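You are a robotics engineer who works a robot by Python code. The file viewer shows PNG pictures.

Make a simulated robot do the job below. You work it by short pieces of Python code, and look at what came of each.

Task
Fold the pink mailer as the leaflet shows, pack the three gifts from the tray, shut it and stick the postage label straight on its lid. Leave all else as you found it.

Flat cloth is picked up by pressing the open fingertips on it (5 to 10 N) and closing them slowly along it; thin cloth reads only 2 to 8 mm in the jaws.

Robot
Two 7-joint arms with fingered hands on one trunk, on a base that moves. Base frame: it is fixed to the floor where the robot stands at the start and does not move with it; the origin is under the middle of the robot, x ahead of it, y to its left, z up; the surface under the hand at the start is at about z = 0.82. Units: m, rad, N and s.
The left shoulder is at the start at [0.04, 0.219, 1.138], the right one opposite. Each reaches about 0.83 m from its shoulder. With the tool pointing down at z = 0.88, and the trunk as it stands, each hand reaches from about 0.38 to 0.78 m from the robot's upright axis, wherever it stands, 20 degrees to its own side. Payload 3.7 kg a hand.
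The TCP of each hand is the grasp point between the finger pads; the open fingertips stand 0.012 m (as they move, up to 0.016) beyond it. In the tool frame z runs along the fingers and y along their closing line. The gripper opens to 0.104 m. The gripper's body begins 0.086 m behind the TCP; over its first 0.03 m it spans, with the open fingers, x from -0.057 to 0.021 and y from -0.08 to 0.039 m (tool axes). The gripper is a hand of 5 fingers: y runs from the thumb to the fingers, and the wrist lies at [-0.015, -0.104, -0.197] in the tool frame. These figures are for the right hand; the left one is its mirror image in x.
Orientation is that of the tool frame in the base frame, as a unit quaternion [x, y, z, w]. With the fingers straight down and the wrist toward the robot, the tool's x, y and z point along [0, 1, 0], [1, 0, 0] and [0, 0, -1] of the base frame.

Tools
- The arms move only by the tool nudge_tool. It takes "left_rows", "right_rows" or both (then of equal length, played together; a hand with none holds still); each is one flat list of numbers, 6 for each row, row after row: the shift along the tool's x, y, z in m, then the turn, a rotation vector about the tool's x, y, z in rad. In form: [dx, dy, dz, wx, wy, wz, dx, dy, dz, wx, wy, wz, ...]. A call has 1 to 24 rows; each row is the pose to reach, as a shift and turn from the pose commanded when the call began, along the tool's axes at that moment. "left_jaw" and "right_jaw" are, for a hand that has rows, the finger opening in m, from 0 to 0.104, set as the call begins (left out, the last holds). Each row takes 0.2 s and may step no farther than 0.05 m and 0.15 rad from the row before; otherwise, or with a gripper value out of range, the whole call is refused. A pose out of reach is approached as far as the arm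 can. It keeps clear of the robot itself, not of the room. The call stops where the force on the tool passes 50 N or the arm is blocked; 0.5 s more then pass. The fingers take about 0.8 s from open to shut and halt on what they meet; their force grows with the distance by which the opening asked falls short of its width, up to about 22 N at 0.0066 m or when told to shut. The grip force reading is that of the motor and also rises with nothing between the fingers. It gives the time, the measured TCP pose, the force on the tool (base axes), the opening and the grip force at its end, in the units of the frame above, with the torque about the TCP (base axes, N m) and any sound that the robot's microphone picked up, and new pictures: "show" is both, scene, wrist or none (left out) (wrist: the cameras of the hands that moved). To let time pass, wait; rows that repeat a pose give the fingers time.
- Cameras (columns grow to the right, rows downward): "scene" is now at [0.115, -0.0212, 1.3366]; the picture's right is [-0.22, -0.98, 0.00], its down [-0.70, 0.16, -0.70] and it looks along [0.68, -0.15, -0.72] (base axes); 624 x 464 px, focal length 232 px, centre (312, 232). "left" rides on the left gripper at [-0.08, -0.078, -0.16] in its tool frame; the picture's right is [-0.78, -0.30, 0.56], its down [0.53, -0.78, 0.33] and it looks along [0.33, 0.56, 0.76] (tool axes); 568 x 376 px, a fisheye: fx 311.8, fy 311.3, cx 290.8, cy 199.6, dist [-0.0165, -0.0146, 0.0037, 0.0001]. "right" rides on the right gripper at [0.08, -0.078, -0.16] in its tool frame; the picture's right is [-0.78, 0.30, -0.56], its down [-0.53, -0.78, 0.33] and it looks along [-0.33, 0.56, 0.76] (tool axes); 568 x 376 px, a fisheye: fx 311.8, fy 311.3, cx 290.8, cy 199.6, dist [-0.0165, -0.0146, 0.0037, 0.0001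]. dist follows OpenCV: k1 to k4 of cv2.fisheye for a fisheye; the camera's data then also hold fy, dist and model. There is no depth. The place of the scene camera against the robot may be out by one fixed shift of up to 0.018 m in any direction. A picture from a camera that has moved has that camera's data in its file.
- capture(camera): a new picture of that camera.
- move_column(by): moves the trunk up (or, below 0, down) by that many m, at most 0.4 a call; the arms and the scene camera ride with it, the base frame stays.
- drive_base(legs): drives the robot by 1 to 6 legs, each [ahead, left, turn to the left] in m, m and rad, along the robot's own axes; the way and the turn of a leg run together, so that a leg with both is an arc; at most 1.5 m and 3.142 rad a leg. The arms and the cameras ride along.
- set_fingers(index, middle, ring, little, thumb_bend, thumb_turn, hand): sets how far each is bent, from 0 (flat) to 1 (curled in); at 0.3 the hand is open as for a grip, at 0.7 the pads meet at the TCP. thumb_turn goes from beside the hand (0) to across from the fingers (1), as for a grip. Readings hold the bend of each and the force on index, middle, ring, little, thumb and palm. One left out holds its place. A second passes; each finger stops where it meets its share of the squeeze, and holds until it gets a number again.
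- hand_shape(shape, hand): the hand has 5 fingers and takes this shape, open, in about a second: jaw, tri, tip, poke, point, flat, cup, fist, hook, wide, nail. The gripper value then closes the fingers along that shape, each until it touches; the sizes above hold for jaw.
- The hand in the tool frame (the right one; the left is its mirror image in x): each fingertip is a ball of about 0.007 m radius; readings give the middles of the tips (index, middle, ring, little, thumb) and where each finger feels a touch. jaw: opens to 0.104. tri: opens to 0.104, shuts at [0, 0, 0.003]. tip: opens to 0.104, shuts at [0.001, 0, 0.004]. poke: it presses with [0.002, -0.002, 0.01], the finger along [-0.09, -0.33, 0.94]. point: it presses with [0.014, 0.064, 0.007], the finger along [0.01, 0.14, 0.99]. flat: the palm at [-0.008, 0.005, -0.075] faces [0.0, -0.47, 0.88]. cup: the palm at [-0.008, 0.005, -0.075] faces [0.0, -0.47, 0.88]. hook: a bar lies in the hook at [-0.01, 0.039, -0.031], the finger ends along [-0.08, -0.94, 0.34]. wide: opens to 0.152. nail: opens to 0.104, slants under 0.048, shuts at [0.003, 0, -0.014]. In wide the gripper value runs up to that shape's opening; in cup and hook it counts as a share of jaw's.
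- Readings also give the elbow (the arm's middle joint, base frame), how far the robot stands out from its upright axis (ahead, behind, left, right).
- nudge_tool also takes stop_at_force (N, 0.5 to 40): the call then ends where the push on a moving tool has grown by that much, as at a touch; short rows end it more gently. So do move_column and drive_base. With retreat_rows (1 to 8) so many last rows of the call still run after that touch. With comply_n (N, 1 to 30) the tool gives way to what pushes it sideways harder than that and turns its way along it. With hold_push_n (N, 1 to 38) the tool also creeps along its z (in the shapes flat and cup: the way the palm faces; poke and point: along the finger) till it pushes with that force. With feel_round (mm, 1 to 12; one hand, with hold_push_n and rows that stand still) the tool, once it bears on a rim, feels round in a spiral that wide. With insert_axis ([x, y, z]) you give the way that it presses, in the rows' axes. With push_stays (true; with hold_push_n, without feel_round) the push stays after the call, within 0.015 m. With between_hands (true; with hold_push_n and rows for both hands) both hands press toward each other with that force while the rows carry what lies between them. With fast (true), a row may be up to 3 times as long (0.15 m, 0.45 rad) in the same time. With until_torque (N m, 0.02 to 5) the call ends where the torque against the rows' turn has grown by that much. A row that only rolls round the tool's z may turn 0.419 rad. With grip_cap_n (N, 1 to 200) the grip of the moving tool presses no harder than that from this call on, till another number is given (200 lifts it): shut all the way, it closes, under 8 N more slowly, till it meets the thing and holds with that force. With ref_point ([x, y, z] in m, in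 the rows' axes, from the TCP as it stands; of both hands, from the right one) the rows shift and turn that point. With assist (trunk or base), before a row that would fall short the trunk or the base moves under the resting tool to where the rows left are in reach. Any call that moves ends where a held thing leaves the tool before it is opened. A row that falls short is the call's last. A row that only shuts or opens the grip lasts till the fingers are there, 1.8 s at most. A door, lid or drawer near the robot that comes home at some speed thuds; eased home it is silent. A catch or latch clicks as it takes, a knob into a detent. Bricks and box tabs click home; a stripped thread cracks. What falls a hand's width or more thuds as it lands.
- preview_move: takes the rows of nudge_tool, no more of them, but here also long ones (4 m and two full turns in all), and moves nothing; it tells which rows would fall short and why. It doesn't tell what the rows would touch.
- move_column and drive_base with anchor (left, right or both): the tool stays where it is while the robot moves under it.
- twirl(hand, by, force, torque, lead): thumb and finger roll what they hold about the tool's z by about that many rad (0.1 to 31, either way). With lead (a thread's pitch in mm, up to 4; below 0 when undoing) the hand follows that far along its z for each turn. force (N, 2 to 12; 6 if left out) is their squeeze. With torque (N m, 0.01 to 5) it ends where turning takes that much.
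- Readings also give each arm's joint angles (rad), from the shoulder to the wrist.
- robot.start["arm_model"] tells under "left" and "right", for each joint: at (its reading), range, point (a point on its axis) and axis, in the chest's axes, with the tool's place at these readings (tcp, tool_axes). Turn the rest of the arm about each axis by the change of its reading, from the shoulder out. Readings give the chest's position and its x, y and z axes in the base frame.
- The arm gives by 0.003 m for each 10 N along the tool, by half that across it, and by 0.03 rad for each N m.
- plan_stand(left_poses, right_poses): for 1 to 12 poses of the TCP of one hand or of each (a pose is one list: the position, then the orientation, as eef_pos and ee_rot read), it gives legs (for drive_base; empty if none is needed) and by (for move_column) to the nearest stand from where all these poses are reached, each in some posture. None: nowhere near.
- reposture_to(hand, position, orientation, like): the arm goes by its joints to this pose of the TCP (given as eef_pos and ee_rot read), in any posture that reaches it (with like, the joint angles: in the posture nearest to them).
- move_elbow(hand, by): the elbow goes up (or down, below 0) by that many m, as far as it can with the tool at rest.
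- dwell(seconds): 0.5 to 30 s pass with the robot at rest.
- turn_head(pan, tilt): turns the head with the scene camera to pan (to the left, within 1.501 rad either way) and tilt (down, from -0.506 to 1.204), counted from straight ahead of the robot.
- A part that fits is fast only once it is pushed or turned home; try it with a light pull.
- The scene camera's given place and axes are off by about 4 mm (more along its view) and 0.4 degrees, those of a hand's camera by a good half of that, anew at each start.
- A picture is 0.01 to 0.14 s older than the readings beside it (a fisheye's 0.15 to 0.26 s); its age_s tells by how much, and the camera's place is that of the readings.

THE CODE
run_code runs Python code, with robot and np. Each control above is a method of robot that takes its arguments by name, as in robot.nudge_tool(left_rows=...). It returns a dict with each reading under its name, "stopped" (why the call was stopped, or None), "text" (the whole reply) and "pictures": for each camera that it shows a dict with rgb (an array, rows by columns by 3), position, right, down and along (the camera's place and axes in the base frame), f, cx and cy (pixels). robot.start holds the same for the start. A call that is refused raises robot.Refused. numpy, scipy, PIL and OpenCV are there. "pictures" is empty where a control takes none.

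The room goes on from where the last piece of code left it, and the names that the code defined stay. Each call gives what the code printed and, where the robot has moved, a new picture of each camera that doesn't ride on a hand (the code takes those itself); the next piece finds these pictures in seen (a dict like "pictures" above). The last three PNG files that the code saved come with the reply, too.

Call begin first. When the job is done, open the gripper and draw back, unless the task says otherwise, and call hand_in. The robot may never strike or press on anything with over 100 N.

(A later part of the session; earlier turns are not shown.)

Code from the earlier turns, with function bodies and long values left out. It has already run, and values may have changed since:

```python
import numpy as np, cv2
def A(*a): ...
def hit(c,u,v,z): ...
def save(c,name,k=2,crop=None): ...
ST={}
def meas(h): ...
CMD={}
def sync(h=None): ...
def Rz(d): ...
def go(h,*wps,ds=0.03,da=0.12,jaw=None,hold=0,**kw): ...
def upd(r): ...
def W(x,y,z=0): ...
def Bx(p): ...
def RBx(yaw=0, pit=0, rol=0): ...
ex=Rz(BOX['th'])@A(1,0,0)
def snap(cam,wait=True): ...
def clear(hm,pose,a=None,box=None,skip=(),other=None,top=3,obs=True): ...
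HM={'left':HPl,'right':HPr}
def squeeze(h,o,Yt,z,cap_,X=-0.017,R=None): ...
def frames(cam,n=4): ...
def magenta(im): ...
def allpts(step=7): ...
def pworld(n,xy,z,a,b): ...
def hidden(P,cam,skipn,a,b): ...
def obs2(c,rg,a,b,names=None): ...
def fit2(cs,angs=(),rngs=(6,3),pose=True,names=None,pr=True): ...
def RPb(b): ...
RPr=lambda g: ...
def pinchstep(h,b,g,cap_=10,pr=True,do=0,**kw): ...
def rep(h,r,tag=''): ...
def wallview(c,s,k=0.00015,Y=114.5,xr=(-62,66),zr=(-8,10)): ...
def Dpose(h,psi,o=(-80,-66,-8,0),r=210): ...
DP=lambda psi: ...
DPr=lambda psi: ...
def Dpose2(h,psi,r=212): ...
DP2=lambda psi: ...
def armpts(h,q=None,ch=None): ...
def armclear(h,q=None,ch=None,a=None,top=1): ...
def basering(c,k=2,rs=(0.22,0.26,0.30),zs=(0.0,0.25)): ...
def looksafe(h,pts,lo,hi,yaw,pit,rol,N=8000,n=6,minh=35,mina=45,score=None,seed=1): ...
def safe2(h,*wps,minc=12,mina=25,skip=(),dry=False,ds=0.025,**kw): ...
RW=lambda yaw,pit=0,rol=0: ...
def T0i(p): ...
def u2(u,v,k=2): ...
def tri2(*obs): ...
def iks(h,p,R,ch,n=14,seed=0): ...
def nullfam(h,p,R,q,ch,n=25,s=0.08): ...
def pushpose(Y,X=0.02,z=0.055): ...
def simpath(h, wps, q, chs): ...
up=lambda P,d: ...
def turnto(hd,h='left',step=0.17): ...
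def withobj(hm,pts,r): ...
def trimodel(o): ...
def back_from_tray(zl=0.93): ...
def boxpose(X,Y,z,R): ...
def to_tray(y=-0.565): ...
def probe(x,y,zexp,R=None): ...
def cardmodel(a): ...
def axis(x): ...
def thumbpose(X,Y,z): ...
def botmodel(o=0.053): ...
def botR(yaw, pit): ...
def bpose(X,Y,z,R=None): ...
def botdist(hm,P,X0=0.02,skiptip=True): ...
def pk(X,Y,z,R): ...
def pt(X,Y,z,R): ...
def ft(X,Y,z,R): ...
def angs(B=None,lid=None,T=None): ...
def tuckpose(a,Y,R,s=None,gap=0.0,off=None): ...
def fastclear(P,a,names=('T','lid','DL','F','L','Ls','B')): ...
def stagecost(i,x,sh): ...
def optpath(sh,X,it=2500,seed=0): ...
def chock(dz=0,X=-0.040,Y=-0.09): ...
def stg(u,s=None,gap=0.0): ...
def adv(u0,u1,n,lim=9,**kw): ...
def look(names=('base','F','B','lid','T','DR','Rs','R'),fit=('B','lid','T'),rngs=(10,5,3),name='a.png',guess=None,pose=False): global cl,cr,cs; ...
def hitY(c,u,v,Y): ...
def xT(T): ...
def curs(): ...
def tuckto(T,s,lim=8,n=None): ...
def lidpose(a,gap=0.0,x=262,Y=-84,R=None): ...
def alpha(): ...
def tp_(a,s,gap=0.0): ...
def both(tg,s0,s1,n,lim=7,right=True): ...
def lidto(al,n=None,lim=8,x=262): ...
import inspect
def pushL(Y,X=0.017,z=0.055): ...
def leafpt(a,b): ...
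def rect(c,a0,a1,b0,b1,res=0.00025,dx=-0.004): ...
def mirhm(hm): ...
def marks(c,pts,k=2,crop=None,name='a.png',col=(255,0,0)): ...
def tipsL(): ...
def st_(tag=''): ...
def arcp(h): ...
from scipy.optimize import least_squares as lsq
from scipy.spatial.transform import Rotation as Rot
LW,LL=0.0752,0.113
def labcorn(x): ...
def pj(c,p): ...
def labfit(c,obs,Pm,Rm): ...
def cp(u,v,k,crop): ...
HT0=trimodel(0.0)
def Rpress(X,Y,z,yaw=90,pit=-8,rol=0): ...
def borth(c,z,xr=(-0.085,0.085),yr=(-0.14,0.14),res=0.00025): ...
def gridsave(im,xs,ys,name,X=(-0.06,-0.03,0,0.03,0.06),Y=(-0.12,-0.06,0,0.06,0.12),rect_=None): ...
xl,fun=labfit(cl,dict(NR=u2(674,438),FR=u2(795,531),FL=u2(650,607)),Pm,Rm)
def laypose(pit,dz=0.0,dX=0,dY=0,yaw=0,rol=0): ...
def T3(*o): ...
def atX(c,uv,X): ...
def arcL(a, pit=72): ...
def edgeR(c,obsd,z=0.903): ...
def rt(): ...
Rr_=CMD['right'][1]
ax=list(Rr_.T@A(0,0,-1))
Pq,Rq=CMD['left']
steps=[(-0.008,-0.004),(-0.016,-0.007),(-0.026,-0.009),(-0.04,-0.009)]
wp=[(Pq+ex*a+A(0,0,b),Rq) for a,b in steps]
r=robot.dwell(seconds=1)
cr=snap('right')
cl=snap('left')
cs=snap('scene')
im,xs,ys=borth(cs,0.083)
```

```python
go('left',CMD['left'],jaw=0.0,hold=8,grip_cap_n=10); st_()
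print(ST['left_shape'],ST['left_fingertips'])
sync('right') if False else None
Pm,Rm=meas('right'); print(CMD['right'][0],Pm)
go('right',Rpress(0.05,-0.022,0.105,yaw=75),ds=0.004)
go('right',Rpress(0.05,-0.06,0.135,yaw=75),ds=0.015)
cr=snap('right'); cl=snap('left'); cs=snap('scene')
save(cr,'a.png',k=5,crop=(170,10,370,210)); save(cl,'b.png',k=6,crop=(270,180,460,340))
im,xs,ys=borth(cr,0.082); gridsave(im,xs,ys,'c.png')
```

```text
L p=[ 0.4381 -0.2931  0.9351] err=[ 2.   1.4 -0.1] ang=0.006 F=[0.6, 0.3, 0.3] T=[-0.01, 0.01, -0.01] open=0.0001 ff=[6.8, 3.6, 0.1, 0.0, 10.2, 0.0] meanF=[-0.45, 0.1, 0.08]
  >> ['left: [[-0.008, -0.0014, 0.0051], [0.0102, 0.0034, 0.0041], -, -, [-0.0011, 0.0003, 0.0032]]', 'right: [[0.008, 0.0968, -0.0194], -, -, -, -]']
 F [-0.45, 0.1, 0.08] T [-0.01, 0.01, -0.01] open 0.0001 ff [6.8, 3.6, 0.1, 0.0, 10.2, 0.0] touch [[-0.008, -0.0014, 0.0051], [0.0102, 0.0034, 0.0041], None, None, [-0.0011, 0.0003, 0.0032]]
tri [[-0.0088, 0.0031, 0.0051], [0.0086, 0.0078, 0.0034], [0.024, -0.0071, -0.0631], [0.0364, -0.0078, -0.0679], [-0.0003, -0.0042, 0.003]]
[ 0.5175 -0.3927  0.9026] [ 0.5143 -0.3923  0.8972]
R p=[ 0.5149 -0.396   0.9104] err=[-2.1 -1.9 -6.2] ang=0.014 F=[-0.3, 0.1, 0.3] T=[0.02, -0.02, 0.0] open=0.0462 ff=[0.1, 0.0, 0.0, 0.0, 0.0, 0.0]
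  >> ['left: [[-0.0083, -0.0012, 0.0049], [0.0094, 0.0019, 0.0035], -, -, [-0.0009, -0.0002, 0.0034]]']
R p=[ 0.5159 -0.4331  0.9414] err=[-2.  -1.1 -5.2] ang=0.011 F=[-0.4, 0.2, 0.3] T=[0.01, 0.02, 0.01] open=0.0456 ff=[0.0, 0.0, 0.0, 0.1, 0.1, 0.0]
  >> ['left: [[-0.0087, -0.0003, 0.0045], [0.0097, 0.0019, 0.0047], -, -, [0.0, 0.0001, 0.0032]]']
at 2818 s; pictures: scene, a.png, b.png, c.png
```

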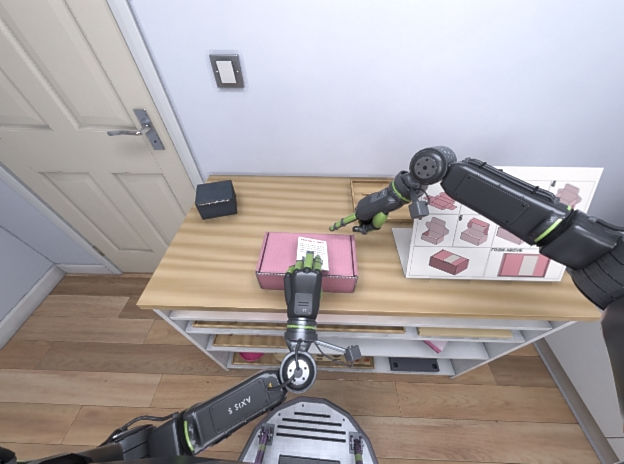

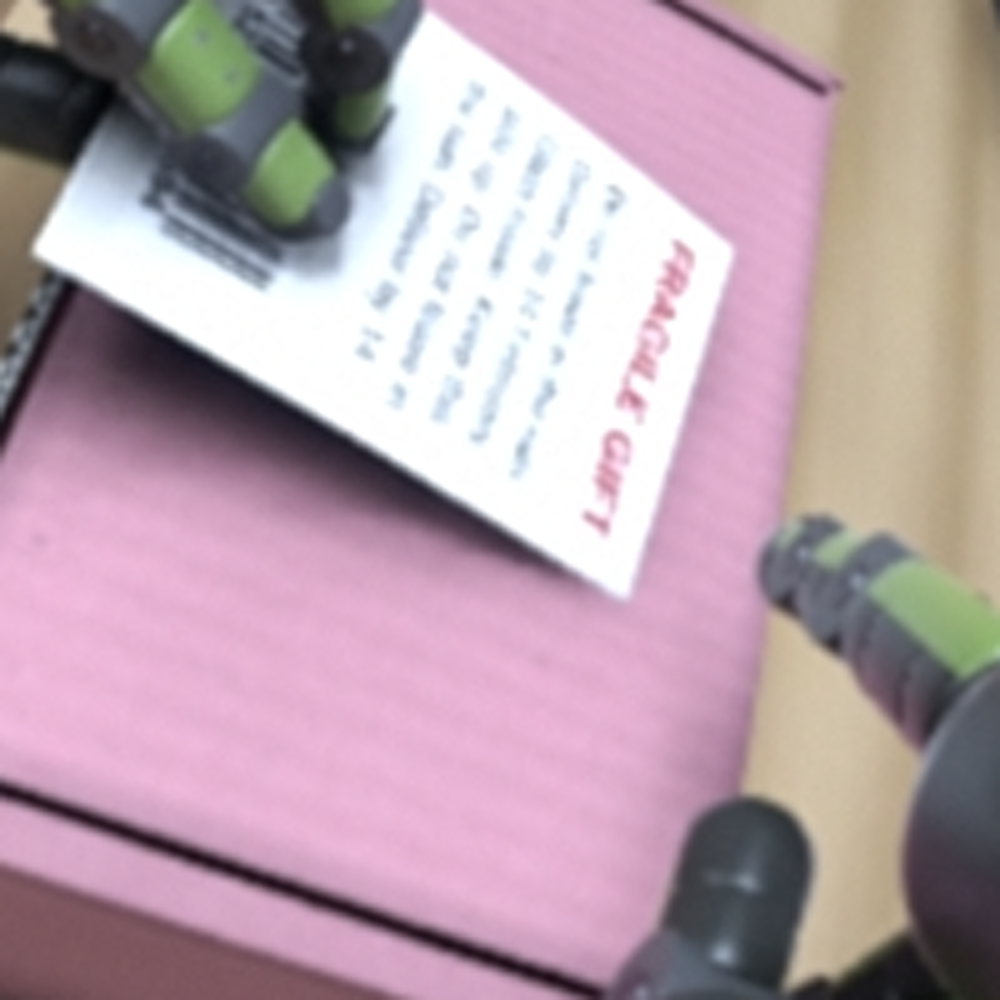

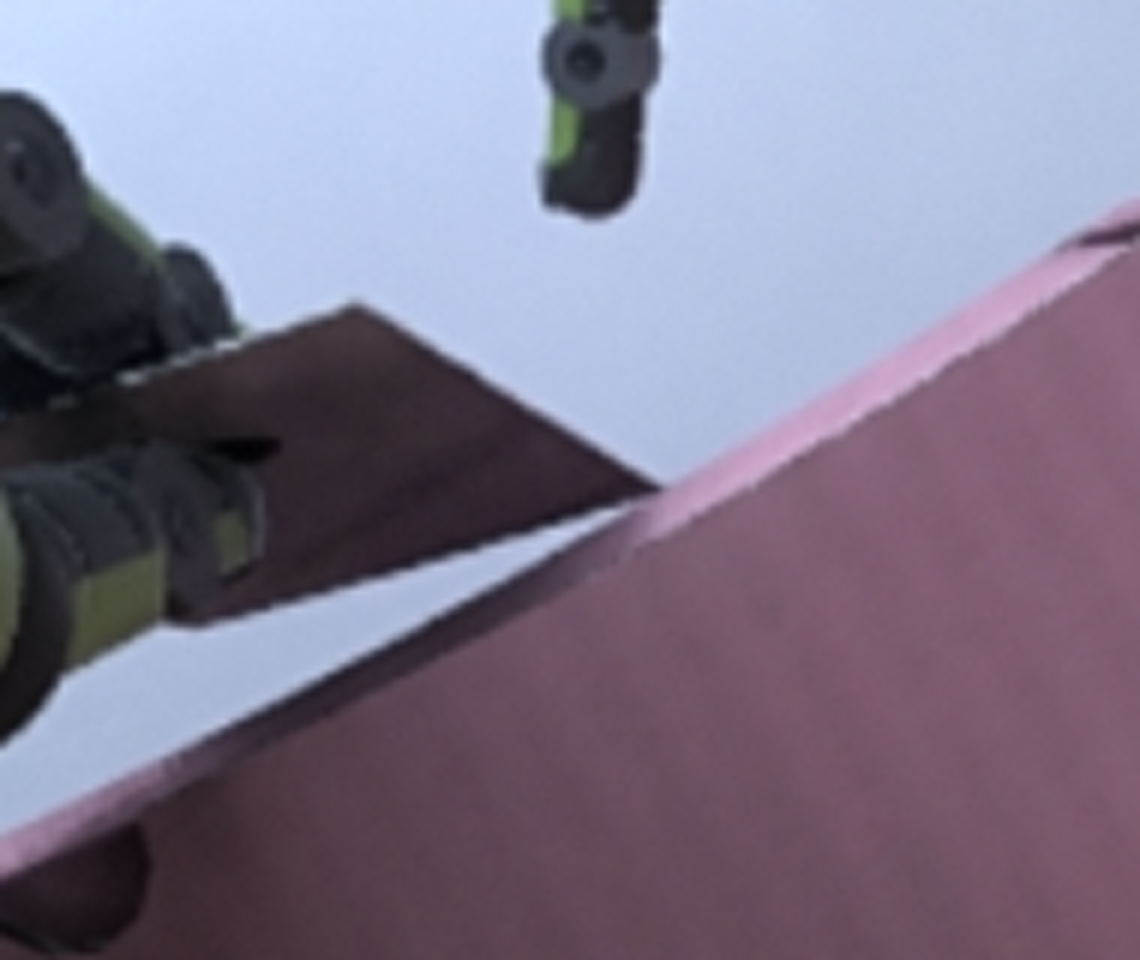

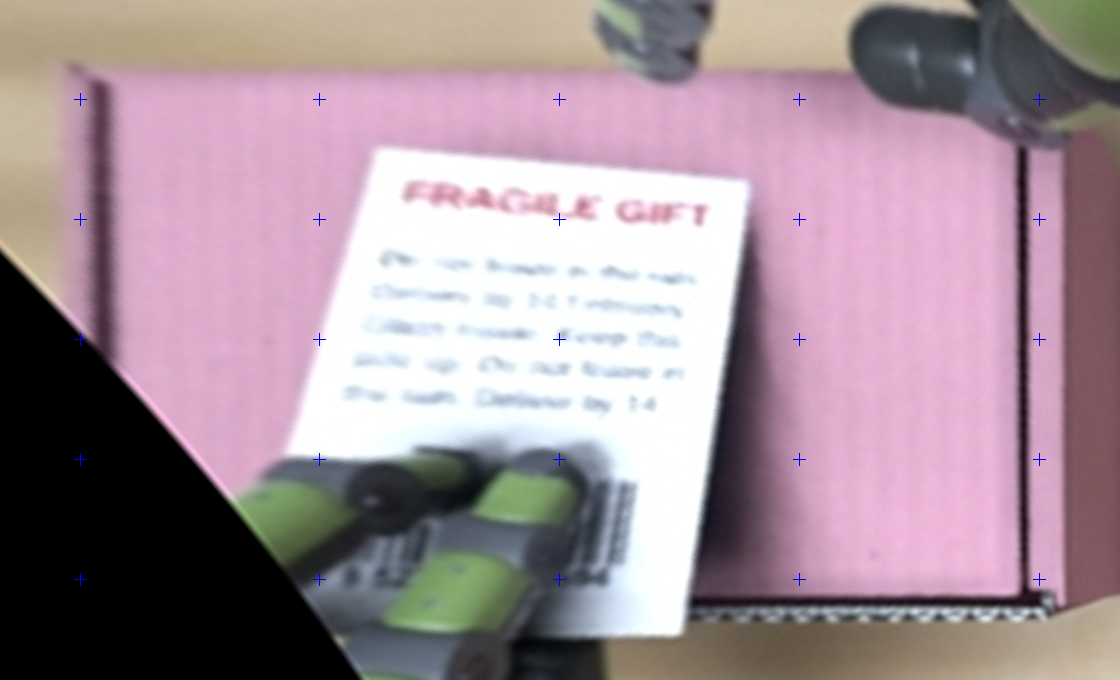

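```python
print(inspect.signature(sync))
sync('right')
Pq,Rq=CMD['left']
go('left',(Pq+A(0,0,0.018)+ex*0.008,Rq),ds=0.003,hold=10); st_()
print(ST['left_fingertips'])
r=robot.dwell(seconds=3); upd(r); st_(); print(ST['left_fingertips'])
cr=snap('right'); cl=snap('left'); cs=snap('scene')
save(cr,'a.png',k=5,crop=(170,0,370,200)); save(cl,'b.png',k=6,crop=(250,180,440,340))
```

```text
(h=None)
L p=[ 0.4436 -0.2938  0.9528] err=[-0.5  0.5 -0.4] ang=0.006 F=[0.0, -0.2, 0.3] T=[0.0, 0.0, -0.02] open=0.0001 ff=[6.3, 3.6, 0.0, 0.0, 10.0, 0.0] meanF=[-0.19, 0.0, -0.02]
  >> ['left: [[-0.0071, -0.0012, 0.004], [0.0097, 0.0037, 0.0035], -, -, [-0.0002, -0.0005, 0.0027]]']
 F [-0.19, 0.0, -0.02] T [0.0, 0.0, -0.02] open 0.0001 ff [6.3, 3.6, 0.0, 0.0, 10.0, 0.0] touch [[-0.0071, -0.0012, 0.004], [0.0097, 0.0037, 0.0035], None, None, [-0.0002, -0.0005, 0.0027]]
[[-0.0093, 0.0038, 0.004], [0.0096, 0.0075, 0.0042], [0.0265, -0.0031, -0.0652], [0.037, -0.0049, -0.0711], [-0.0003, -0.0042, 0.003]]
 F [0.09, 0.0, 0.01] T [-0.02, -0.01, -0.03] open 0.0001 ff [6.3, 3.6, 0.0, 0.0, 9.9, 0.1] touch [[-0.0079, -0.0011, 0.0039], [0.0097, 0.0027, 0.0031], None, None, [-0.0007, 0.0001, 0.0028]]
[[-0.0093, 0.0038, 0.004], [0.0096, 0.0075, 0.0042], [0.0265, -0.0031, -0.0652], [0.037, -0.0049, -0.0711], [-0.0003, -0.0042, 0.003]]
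at 2826 s; pictures: scene, a.png, b.png
```

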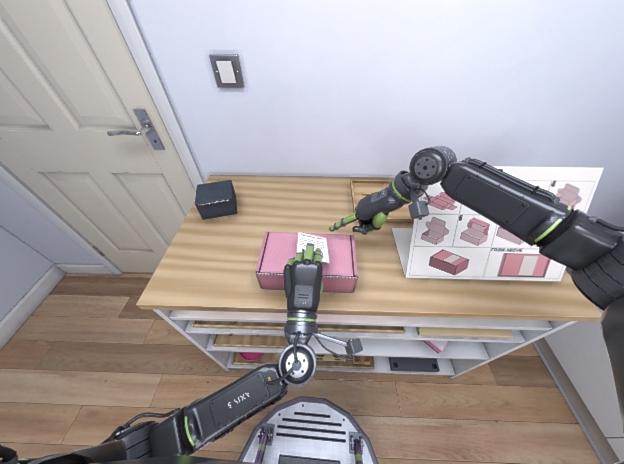

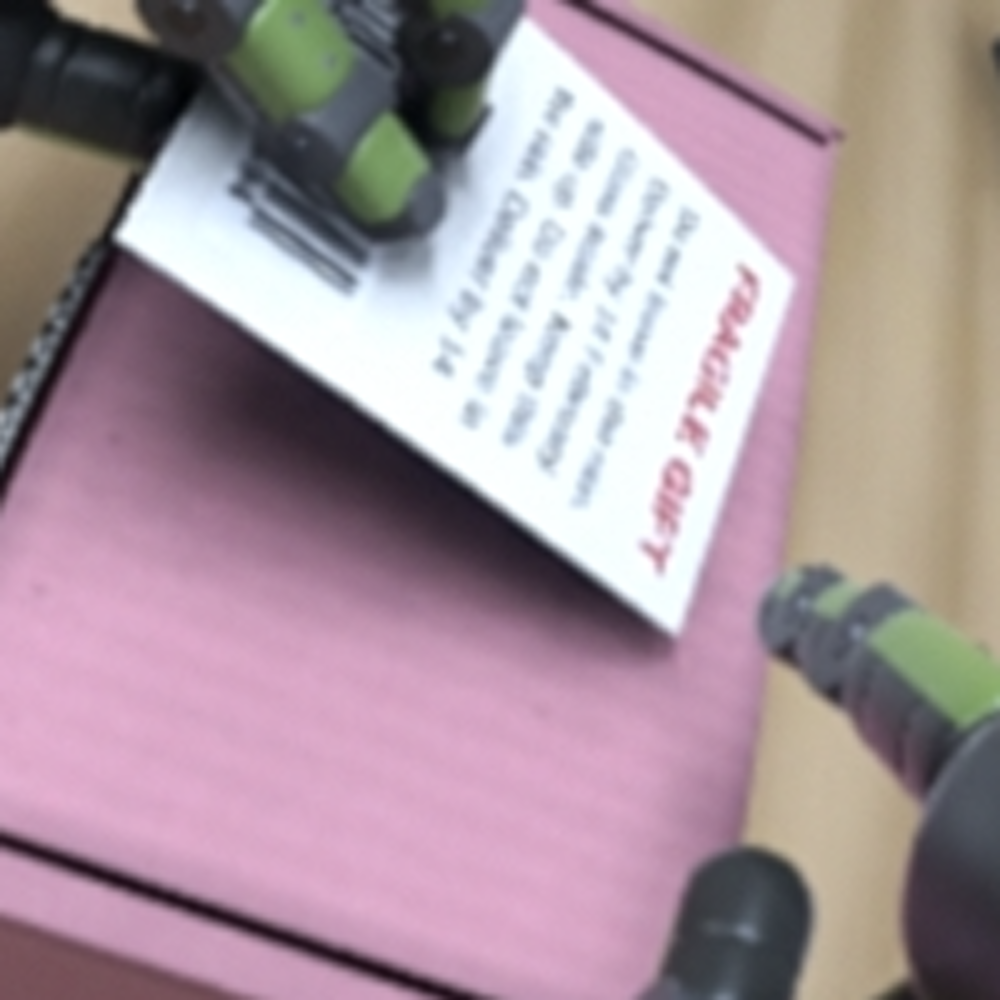

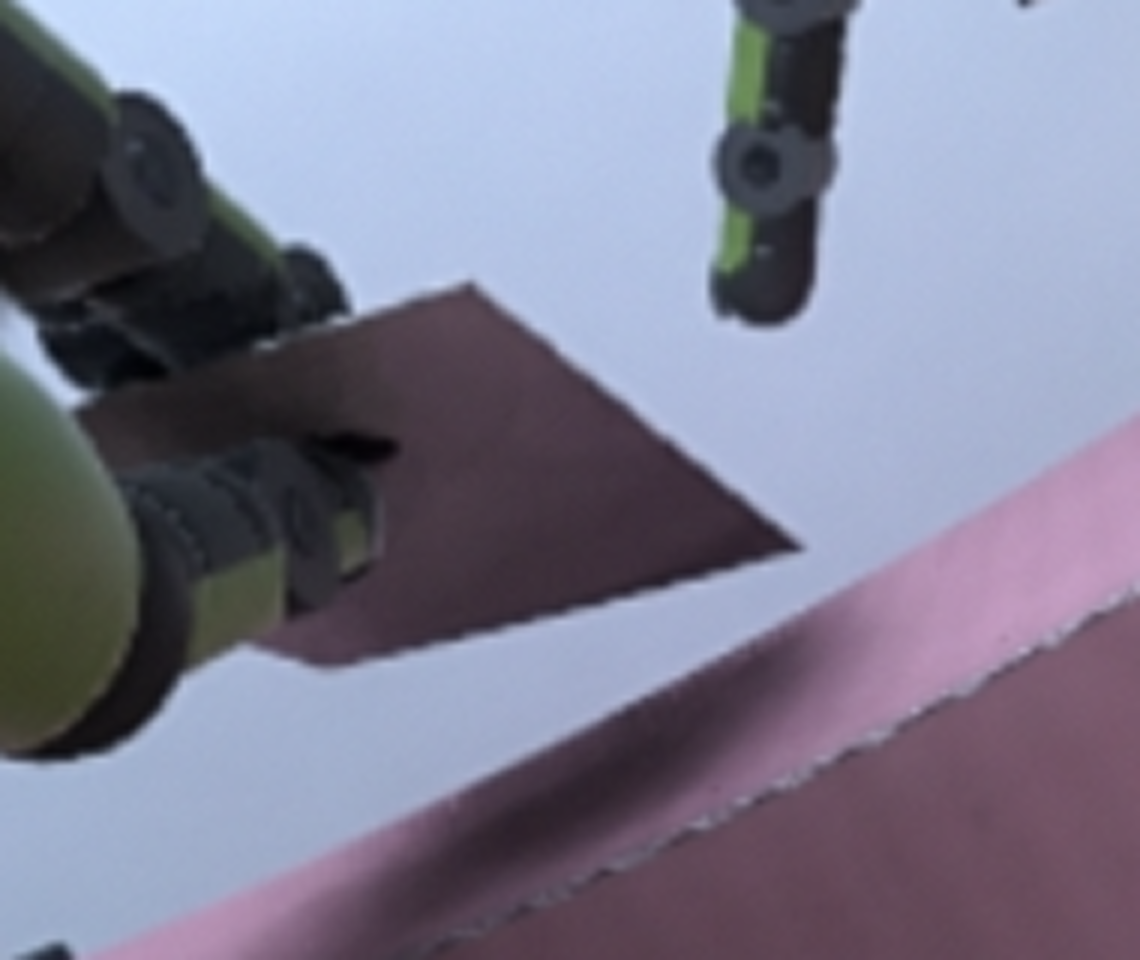

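```python
def fit2cam(obsR,obsL):
    Pm,Rm=meas('left')
    def res(x):
        C=labcorn(x); r=[]
        for k,uv in obsR.items(): r+=list(pj(cr,Pm+Rm@C[k])-np.array(uv))
        for k,uv in obsL.items(): r+=list(pj(cl,Pm+Rm@C[k])-np.array(uv))
        return r
    s=lsq(res,xl,x_scale=[.001]*3+[.01]*3); return s.x,s.fun
cR_=(170,0); cL_=(250,180)
oR=dict(NR=cp(111,238,5,cR_),FR=cp(677,640,5,cR_),FL=cp(798,275,5,cR_))
oL=dict(NR=cp(472,280,6,cL_),FR=cp(808,548,6,cL_),FL=cp(328,671,6,cL_))
for k in oR:
    p,f=T3((cr,oR[k],1),(cl,oL[k],1)); print(k,np.round(Bx(p)*1000,1),f)
xl2,fun=fit2cam(oR,oL); print(np.round(xl2[:3]*1000,1),np.round(np.degrees(xl2[3:]),1),np.round(fun,1))
Pm,Rm=meas('left')
xl3,fun=labfit(cl,oL,Pm,Rm); print(np.round(xl3[:3]*1000,1),np.round(np.degrees(xl3[3:]),1),np.round(fun,1))
HT1=trimodel(0.0)
Rlab=Rot.from_rotvec(xl2[3:]).as_matrix()
for slope in (22,27,32,37,42):
    Rt=RBx(0,90-slope,0)@Rlab.T
    for h in (0.032,0.028,0.024,0.020):
        P=W(0.0556-np.sqrt(0.088**2-h**2),-0.02,0.082+h)
        print(slope,h,clear(HT1,(P,Rt),top=1),end=' | ')
    print()
```

```text
NR [-64.1 -54.  130.4] [-0.01  0.16 -0.12 -0.02]
FR [ 43.6 -47.6  92. ] [ 0.1  -0.31  0.32  0.03]
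FL [ 45.5  26.1 110.2] [-0.28  1.45 -1.34 -0.33]
[  0.6  -0.2 -28.1] [ 2.1  3.8 13.2] [ 0.6  0.3 -0.6 -0.9 -0.8  1.6  0.   0.2  0.  -0.4 -1.  -0.8]
[  2.8   2.3 -21.6] [ 2.7  3.7 12. ] [ 0.3  0.2 -0.6 -0.3  0.7  0.4  0.7  1.2 -2.1  0.2  0.7  2.1]
22 0.032 [(7.1, 't2', 'lid')] | 22 0.028 [(3.3, 't2', 'lid')] | 22 0.024 [(-0.5, 't2', 'lid')] | 22 0.02 [(-4.5, 't2', 'lid')] | 
27 0.032 [(10.0, 't2', 'lid')] | 27 0.028 [(6.0, 't2', 'lid')] | 27 0.024 [(2.0, 't2', 'lid')] | 27 0.02 [(-2.0, 't2', 'lid')] | 
32 0.032 [(11.8, 't2', 'lid')] | 32 0.028 [(7.8, 't2', 'lid')] | 32 0.024 [(3.8, 't2', 'lid')] | 32 0.02 [(-0.2, 't2', 'lid')] | 
37 0.032 [(13.7, 't2', 'lid')] | 37 0.028 [(9.7, 't2', 'lid')] | 37 0.024 [(5.7, 't2', 'lid')] | 37 0.02 [(1.7, 't2', 'lid')] | 
42 0.032 [(15.6, 't2', 'lid')] | 42 0.028 [(11.6, 't2', 'lid')] | 42 0.024 [(7.6, 't2', 'lid')] | 42 0.02 [(3.6, 't2', 'lid')] |
at 2826 s; pictures: none, as the robot has not moved
```

```python
xl=xl2.copy(); Rlab=Rot.from_rotvec(xl[3:]).as_matrix()
DPN=0.031; LFAR=LL-DPN
Lp=xl[:3]+Rlab@A(0,0,DPN)
CO=dict(dX=0.0,dY=0.0,dz=0.0,yaw=0.0,rol=0.0)
XT,YT,ZL=0.0568,-0.0202,0.0818
def labpose(slope,h,short=0.0,lift=0.0):
    # pinch h above the lid, far edge on the target line
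    Rl_=RBx(CO['yaw'],90-slope,0)@Rz(CO['rol'])
    R=Rl_@Rlab.T
    d=np.sqrt((LFAR-short)**2-h**2)
    far=W(XT+CO['dX'],YT+CO['dY'],ZL+CO['dz'])
    fw=Rz(CO['yaw'])@ex
    return (far-fw*d+A(0,0,h+lift)-R@Lp,R)
def straight(slope,lift): return labpose(slope,LFAR*np.sin(np.radians(slope)),0,lift)
C=labcorn(xl)
lpts=np.array([C['NR']*(1-a)*(1-b)+C['NL']*a*(1-b)+C['FR']*(1-a)*b+C['FL']*a*b for a in np.linspace(0,1,4) for b in np.linspace(0,1,6)])
HM['left']=withobj(HT1,lpts,0.001)
safe2('left',straight(24,0.016),straight(25,0.009),minc=3,ds=0.004)
go('left',CMD['left'],hold=4); st_(); print(ST['left_joint angles'])
cr=snap('right'); cl=snap('left')
save(cr,'a.png',k=5,crop=(170,0,370,200)); save(cl,'b.png',k=6,crop=(250,180,440,340))
```

```text
ok hand (6.3, 'obj', 'lid') arm planned (118.4, 'fore', 'table') now (120.2, 'fore', 'table')
L p=[ 0.4603 -0.2962  0.9514] err=[0.3 0.6 0.8] ang=0.003 F=[-0.3, -0.6, 0.1] T=[-0.01, 0.03, 0.0] open=0.0001 ff=[6.2, 4.0, 0.1, 0.0, 10.3, 0.1] meanF=[-0.02, -0.18, 0.12]
  >> ['left: [[-0.0082, -0.0006, 0.0046], [0.0101, 0.0037, 0.0029], -, -, [-0.0011, 0.0015, 0.0023]]']
 F [-0.02, -0.18, 0.12] T [-0.01, 0.03, 0.0] open 0.0001 ff [6.2, 4.0, 0.1, 0.0, 10.3, 0.1] touch [[-0.0082, -0.0006, 0.0046], [0.0101, 0.0037, 0.0029], None, None, [-0.0011, 0.0015, 0.0023]]
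[0.063, 0.124, -0.937, 1.871, -1.59, -1.058, 1.677]
at 2830 s; pictures: scene, a.png, b.png
```

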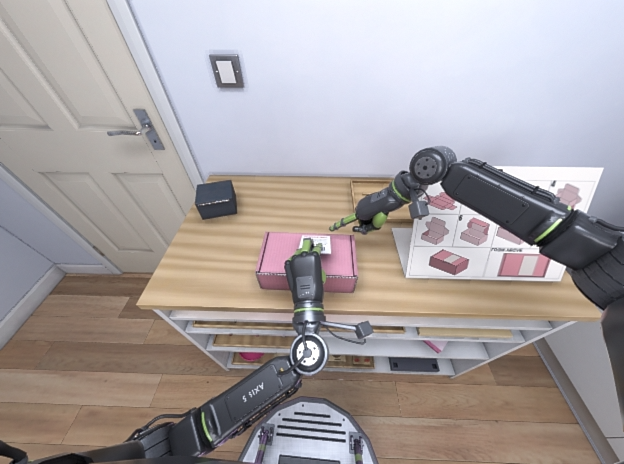

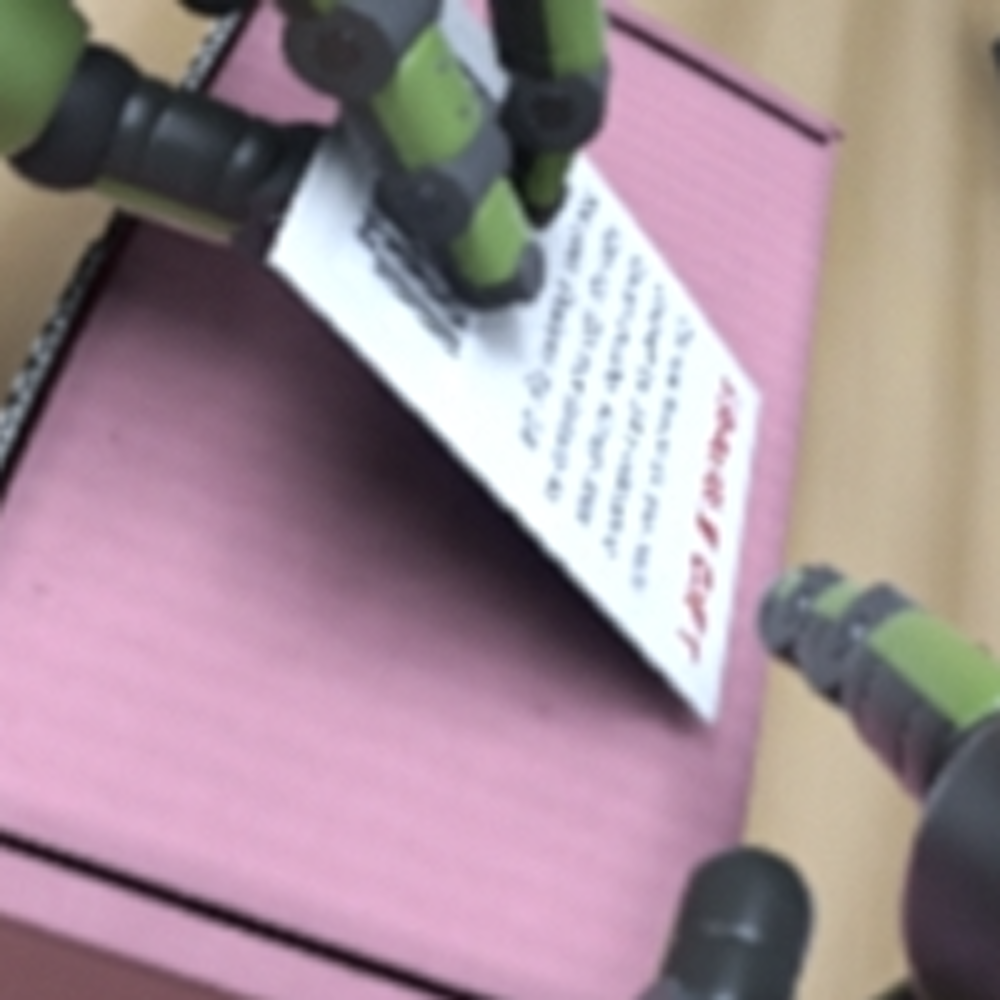

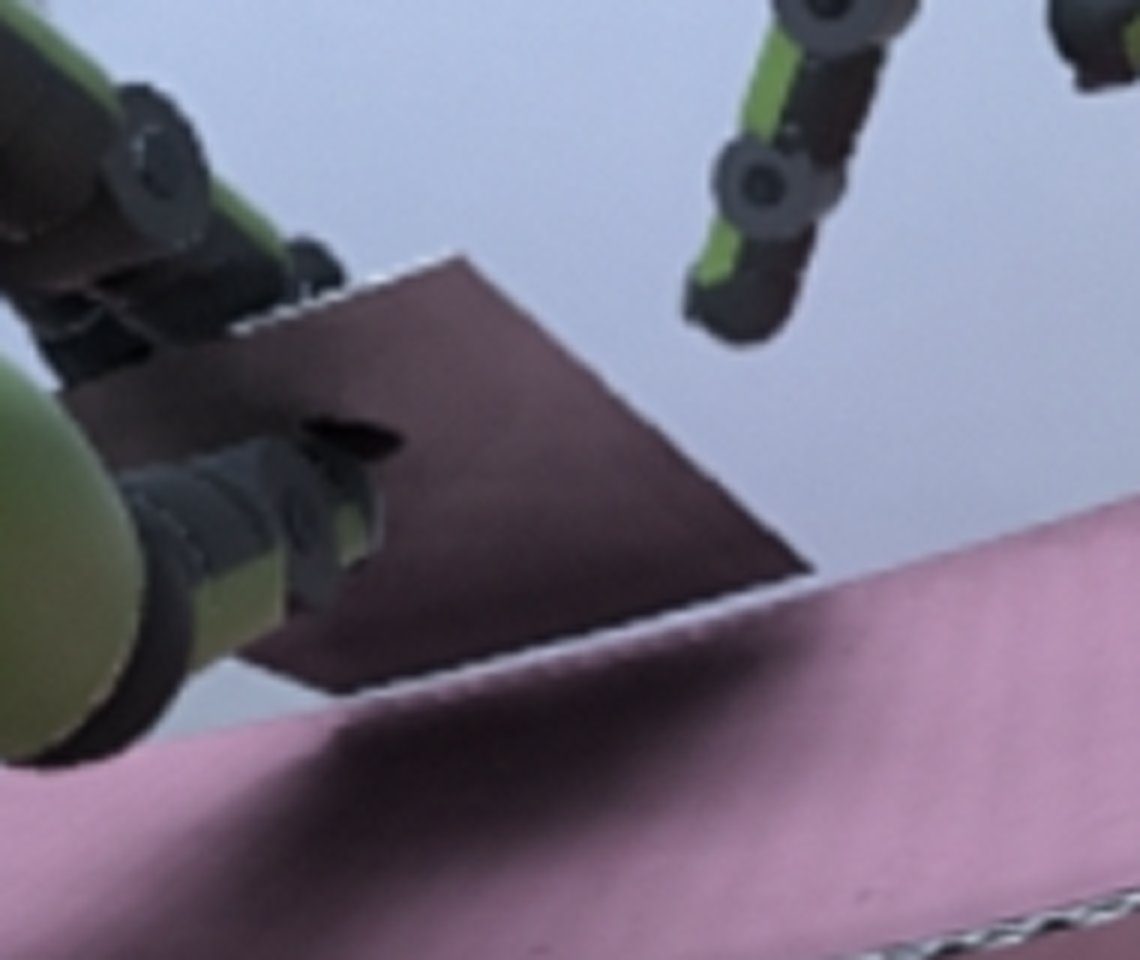

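```python
def labmeas(oR,oL):
    Q={}
    for k in oR:
        p,f=T3((cr,oR[k],1),(cl,oL[k],1)); Q[k]=Bx(p); print(k,np.round(Bx(p)*1000,1),f)
    if 'NR' in Q: print('long',round(np.degrees(np.arctan2(Q['FR'][1]-Q['NR'][1],Q['FR'][0]-Q['NR'][0])),2),'slope',round(np.degrees(np.arctan2(Q['NR'][2]-Q['FR'][2],Q['FR'][0]-Q['NR'][0])),1))
    print('far',round(np.degrees(np.arctan2(Q['FR'][0]-Q['FL'][0],Q['FL'][1]-Q['FR'][1])),2),'centre',np.round((Q['FR']+Q['FL'])*500,1))
    return Q
oR=dict(NR=cp(265,261,5,cR_),FR=cp(712,727,5,cR_),FL=cp(763,393,5,cR_))
oL=dict(NR=cp(461,253,6,cL_),FR=cp(820,570,6,cL_),FL=cp(340,697,6,cL_))
Q=labmeas(oR,oL)
for uv in [(1130,499),(830,583),(350,711),(160,746)]: print('left back edge',atX(cl,cp(*uv,6,cL_),0.067))
for uv in [(832,170),(812,400),(785,560),(752,800)]: print('right back edge',np.round(Bx(hit(cr,*cp(*uv,5,cR_),0.9038))*1000,1))
for uv in [(620,27),(820,138),(10,838),(440,990)]: print('right gaps',np.round(Bx(hit(cr,*cp(*uv,5,cR_),0.9038))*1000,1))
```

```text
NR [-45.3 -57.7 141.5] [-0.01  0.04 -0.03 -0.01]
FR [ 54.6 -58.3  88.3] [ 0.03 -0.09  0.09  0.03]
FL [54.6 16.5 87.7] [-0.35  1.35 -1.15 -0.5 ]
long -0.38 slope 28.0
far 0.06 centre [ 54.6 -20.9  88. ]
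left back edge [  67.  -100.8   83. ]
left back edge [ 67.  -56.6  83.7]
left back edge [67. 21. 82.]
left back edge [67.  56.1 82.4]
right back edge [ 67.4 106.4  81.8]
right back edge [69.6 30.3 81.8]
right back edge [ 68.2 -12.5  81.8]
right back edge [ 68.3 -64.2  81.8]
right gaps [  8.  113.7  81.8]
right gaps [ 63.  115.7  81.8]
right gaps [ -45.4 -115.4   81.8]
right gaps [  20.5 -115.5   81.8]
at 2830 s; pictures: none, as the robot has not moved
```

```python
CO.update(dX=0.0015,dY=0.0005,yaw=0.1)
go('left',straight(25,0.001),ds=0.0012,hold=2)
pB=labpose(34,0.026,0.0008)
print(clear(HT1,pB,top=3))
go('left',labpose(29,0.031,0.0002),pB,ds=0.001,da=0.015,hold=4); st_()
cr=snap('right'); cl=snap('left')
save(cr,'a.png',k=5,crop=(170,0,370,200)); save(cl,'b.png',k=6,crop=(250,170,440,330))
```

```text
L p=[ 0.4615 -0.2967  0.943 ] err=[0.1 0.4 0.9] ang=0.008 F=[-0.1, 0.7, 1.9] T=[-0.03, -0.03, 0.01] open=0.0001 ff=[7.1, 4.3, 0.0, 0.1, 11.0, 0.0] meanF=[-0.33, 0.19, 0.39]
  >> ['left: [[-0.0093, -0.0011, 0.0041], [0.0104, 0.0039, 0.0041], -, -, [-0.0012, 0.0004, 0.0029]]']
[(9.3, 't2', 'lid'), (13.1, 't2', 'T'), (14.7, 't2', 'F')]
L p=[ 0.4588 -0.2974  0.9333] err=[-0.4 -0.2  0.5] ang=0.006 F=[0.1, 0.3, 1.5] T=[0.01, -0.05, 0.02] open=0.0001 ff=[7.6, 5.0, 0.0, 0.1, 11.5, 0.1] meanF=[-0.56, -0.13, 1.59]
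  >> ['left: [[-0.0086, -0.0005, 0.0049], [0.0103, 0.0041, 0.0057], -, -, [-0.0016, -0.0012, 0.002]]']
 F [-0.56, -0.13, 1.59] T [0.01, -0.05, 0.02] open 0.0001 ff [7.6, 5.0, 0.0, 0.1, 11.5, 0.1] touch [[-0.0086, -0.0005, 0.0049], [0.0103, 0.0041, 0.0057], None, None, [-0.0016, -0.0012, 0.002]]
at 2836 s; pictures: scene, a.png, b.png
```

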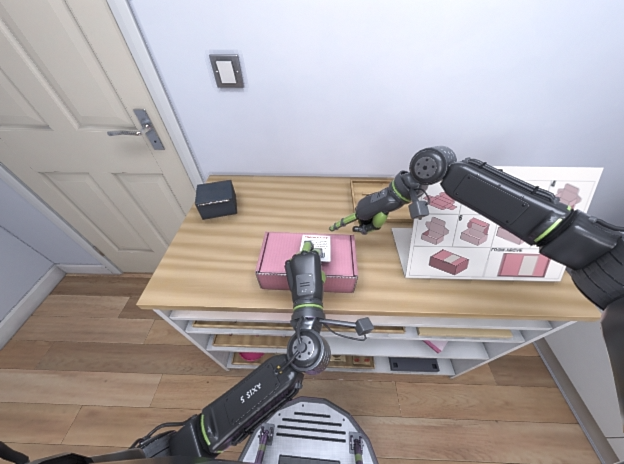

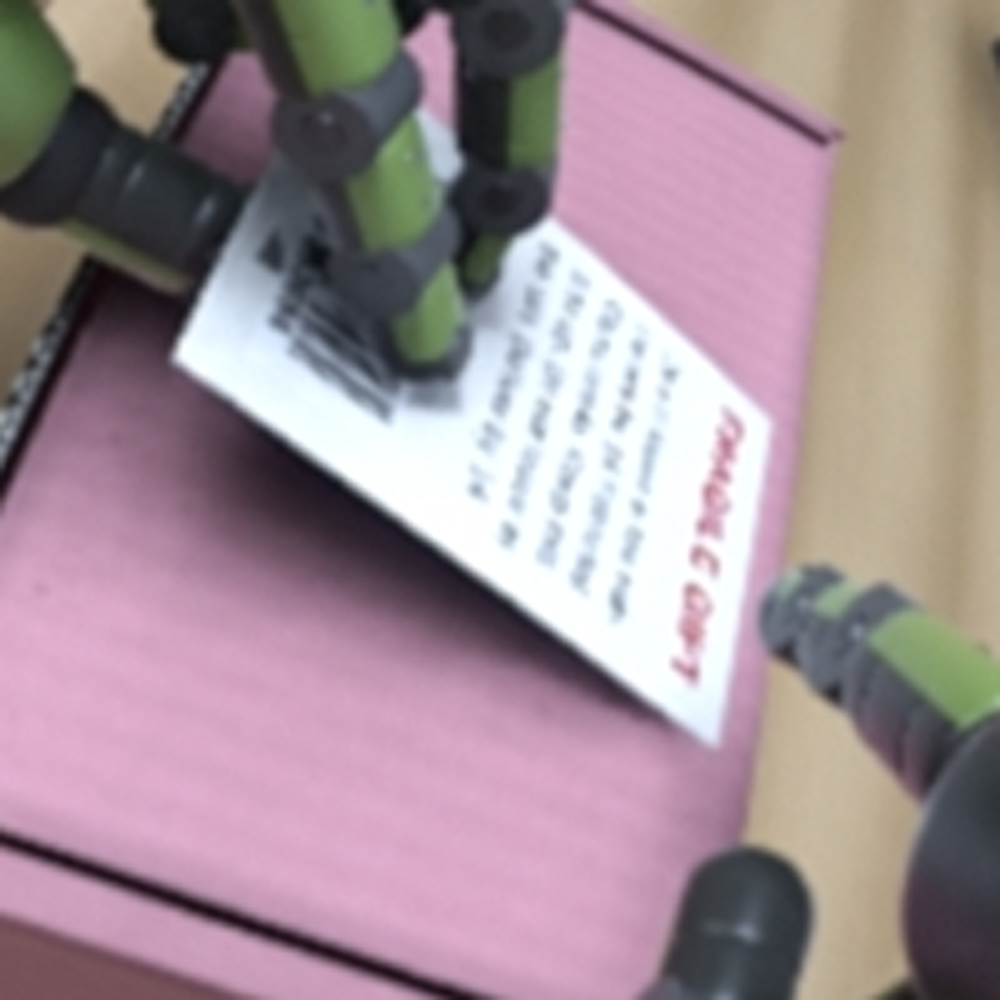

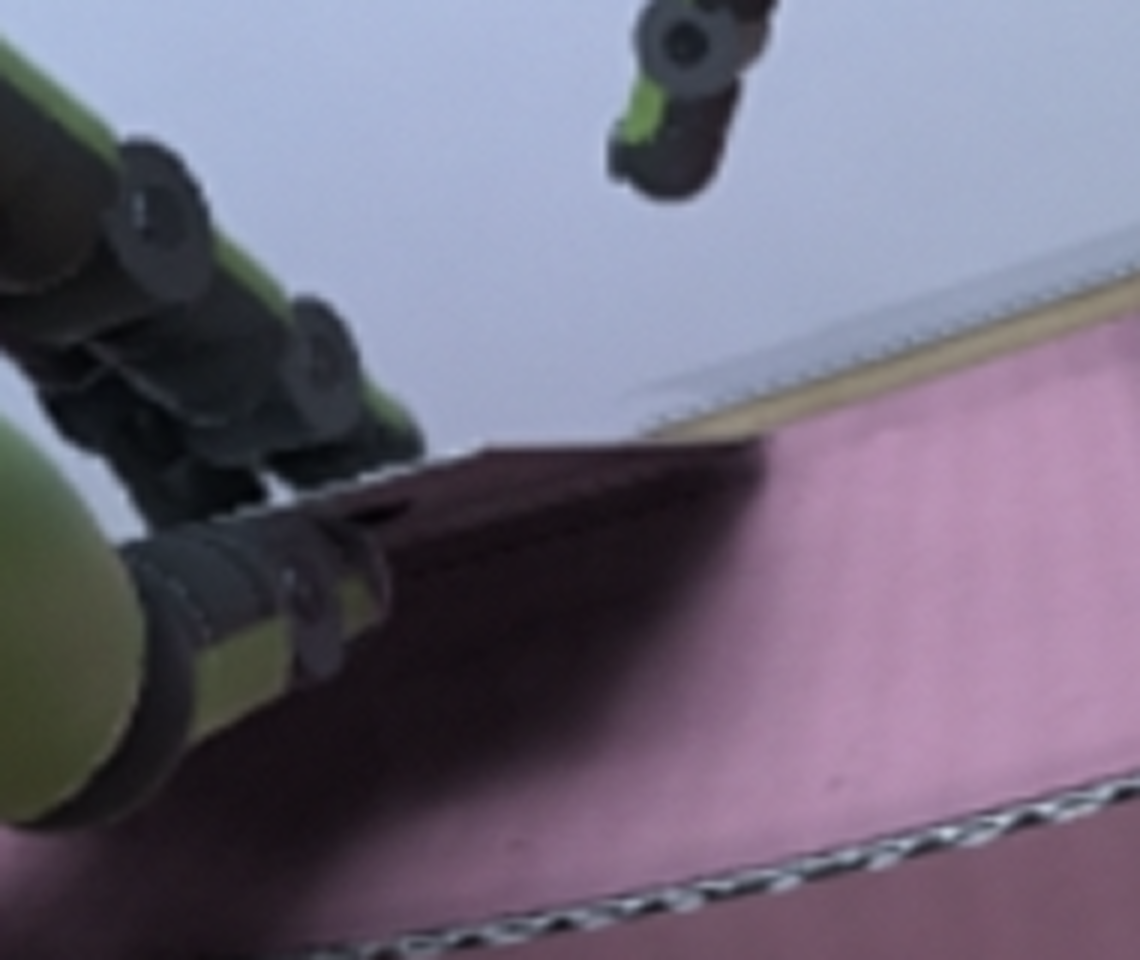

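```python
go('left',straight(27,0.015),ds=0.003,da=0.03,hold=3); st_()
safe2('right',Rpress(0.03,-0.125,0.19,yaw=75,pit=2),mina=60,minc=20)
cr=snap('right'); cl=snap('left')
save(cl,'b.png',k=6,crop=(250,180,440,340)); save(cr,'a.png',k=2)
def toolpose(pit,X,lift):
    R=RBx(0,pit,0); C=labcorn(xl); far=(C['FR']+C['FL'])/2
    low=min((R@C['FR'])[2],(R@C['FL'])[2])
    P=W(X,-0.02,ZL+lift)-R@far; P[2]=0.822+ZL+lift-low
    return (P,R)
wps=[straight(35,0.03),toolpose(40,0.035,0.03),toolpose(22,0.02,0.03),toolpose(8,0.01,0.03),toolpose(8,0.01,0.012)]
safe2('left',*wps,dry=True)
```

```text
L p=[ 0.4627 -0.2977  0.9587] err=[-0.  -0.6 -0.1] ang=0.006 F=[0.2, -0.1, 1.2] T=[0.0, 0.03, -0.02] open=0.0001 ff=[6.5, 3.5, 0.1, 0.0, 10.1, 0.1] meanF=[0.08, -0.11, 0.11]
  >> ['left: [[-0.0088, -0.0013, 0.0041], [0.0095, 0.004, 0.0038], -, -, [-0.002, 0.0006, 0.0032]]']
 F [0.08, -0.11, 0.11] T [0.0, 0.03, -0.02] open 0.0001 ff [6.5, 3.5, 0.1, 0.0, 10.1, 0.1] touch [[-0.0088, -0.0013, 0.0041], [0.0095, 0.004, 0.0038], None, None, [-0.002, 0.0006, 0.0032]]
ok hand (32.9, 'i2', 'otherhand') arm planned (95.2, 'fore', 'leaflet') now (127.2, 'fore', 'leaflet')
hand (9.3, 'obj', 'lid') arm (129.8, 'fore', 'F') every row is in reach
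at 2842 s; pictures: scene, b.png, a.png
```

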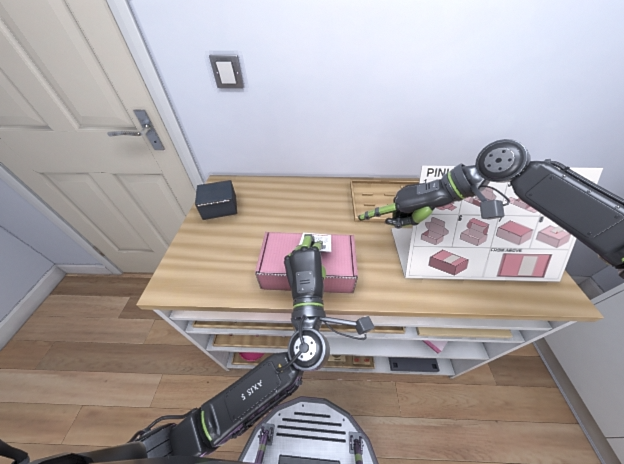

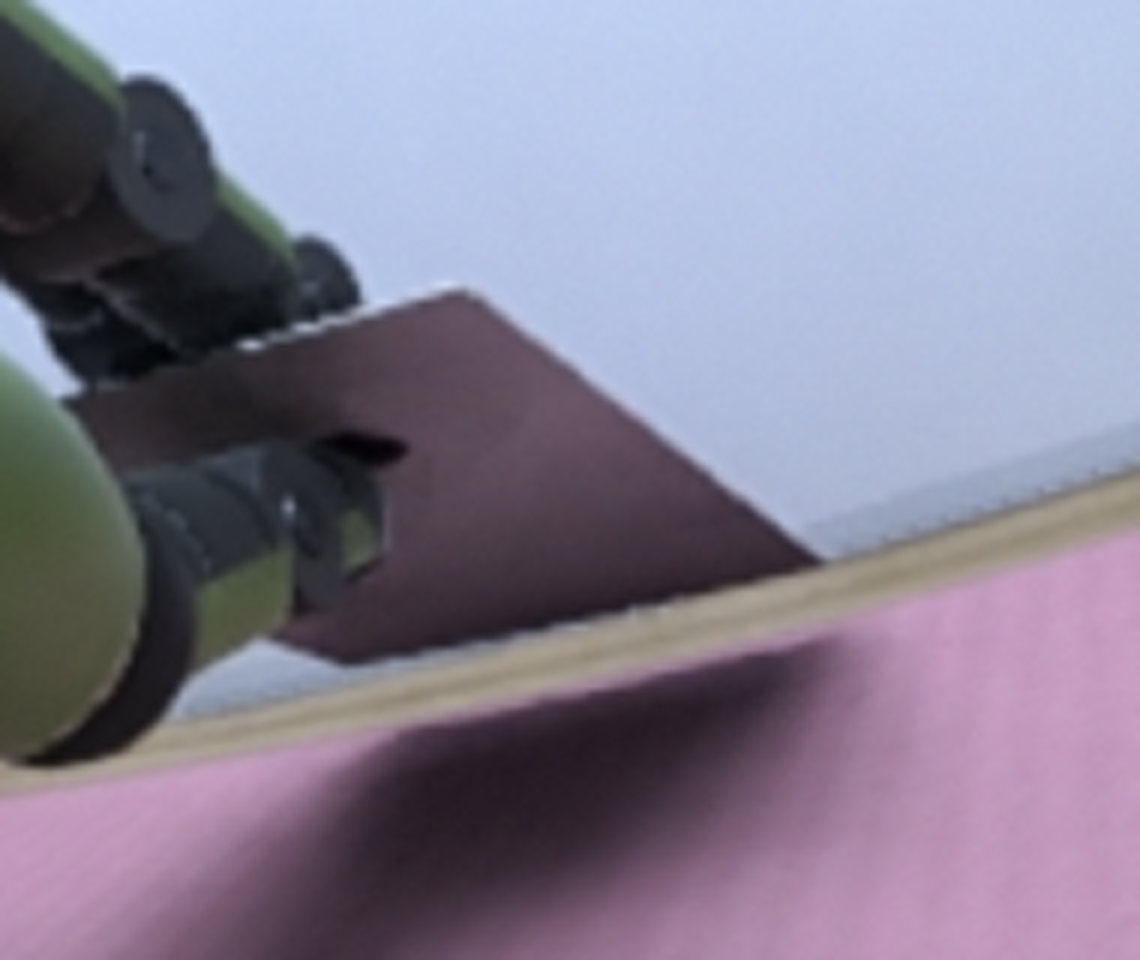

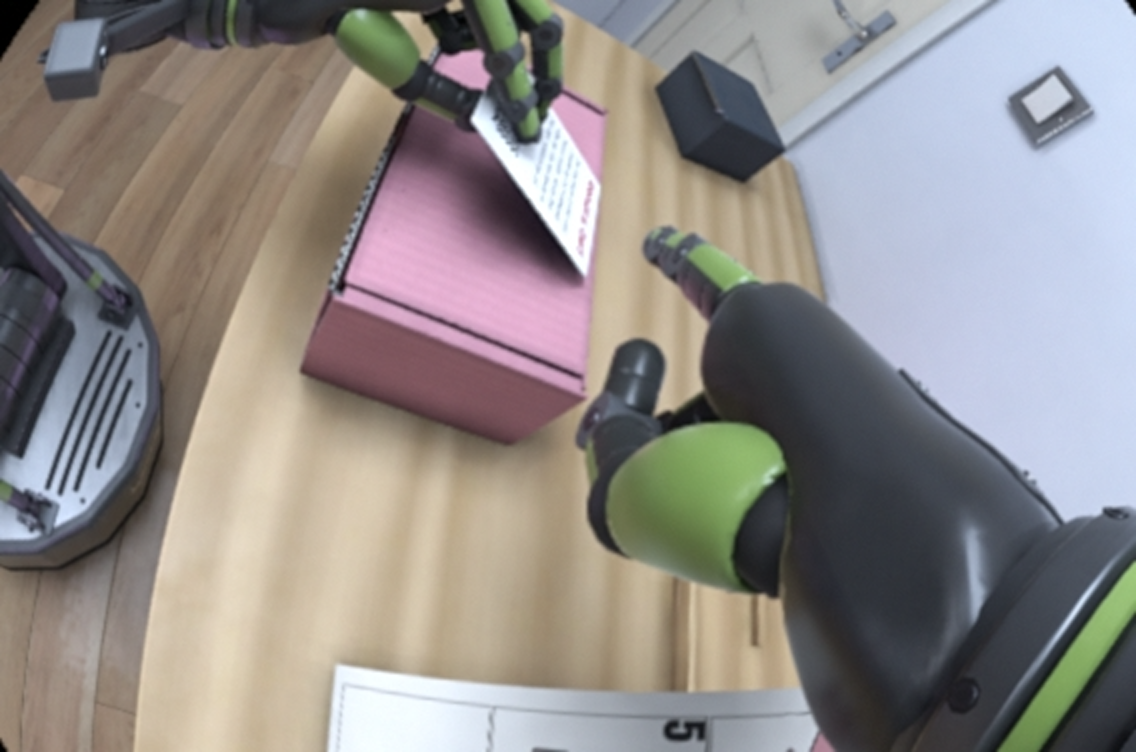

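```python
safe2('left',*wps[:-1],dry=True,skip=[('obj','lid')])
safe2('left',*wps[:-1],minc=15,ds=0.01)
go('left',wps[-1],ds=0.004,hold=3); st_()
cr=snap('right'); cl=snap('left')
save(cr,'a.png',k=5,crop=(170,0,370,200)); save(cl,'b.png',k=6,crop=(250,180,440,340))
```

```text
hand (22.3, 'obj', 'B') arm (129.8, 'fore', 'F') every row is in reach
ok hand (19.7, 'obj', 'lid') arm planned (129.8, 'fore', 'F') now (93.4, 'upper', 'F')
L p=[ 0.4813 -0.3036  1.0045] err=[ 0.1 -0.5  1. ] ang=0.006 F=[0.8, 0.3, 0.0] T=[0.01, -0.02, 0.0] open=0.0001 ff=[6.8, 4.1, 0.0, 0.1, 10.8, 0.1] meanF=[-0.01, 0.3, 0.05]
  >> ['left: [[-0.009, -0.0008, 0.0037], [0.0091, 0.0038, 0.0031], -, -, [-0.0024, 0.0002, 0.0025]]']
 F [-0.01, 0.3, 0.05] T [0.01, -0.02, 0.0] open 0.0001 ff [6.8, 4.1, 0.0, 0.1, 10.8, 0.1] touch [[-0.009, -0.0008, 0.0037], [0.0091, 0.0038, 0.0031], None, None, [-0.0024, 0.0002, 0.0025]]
at 2850 s; pictures: scene, a.png, b.png
```

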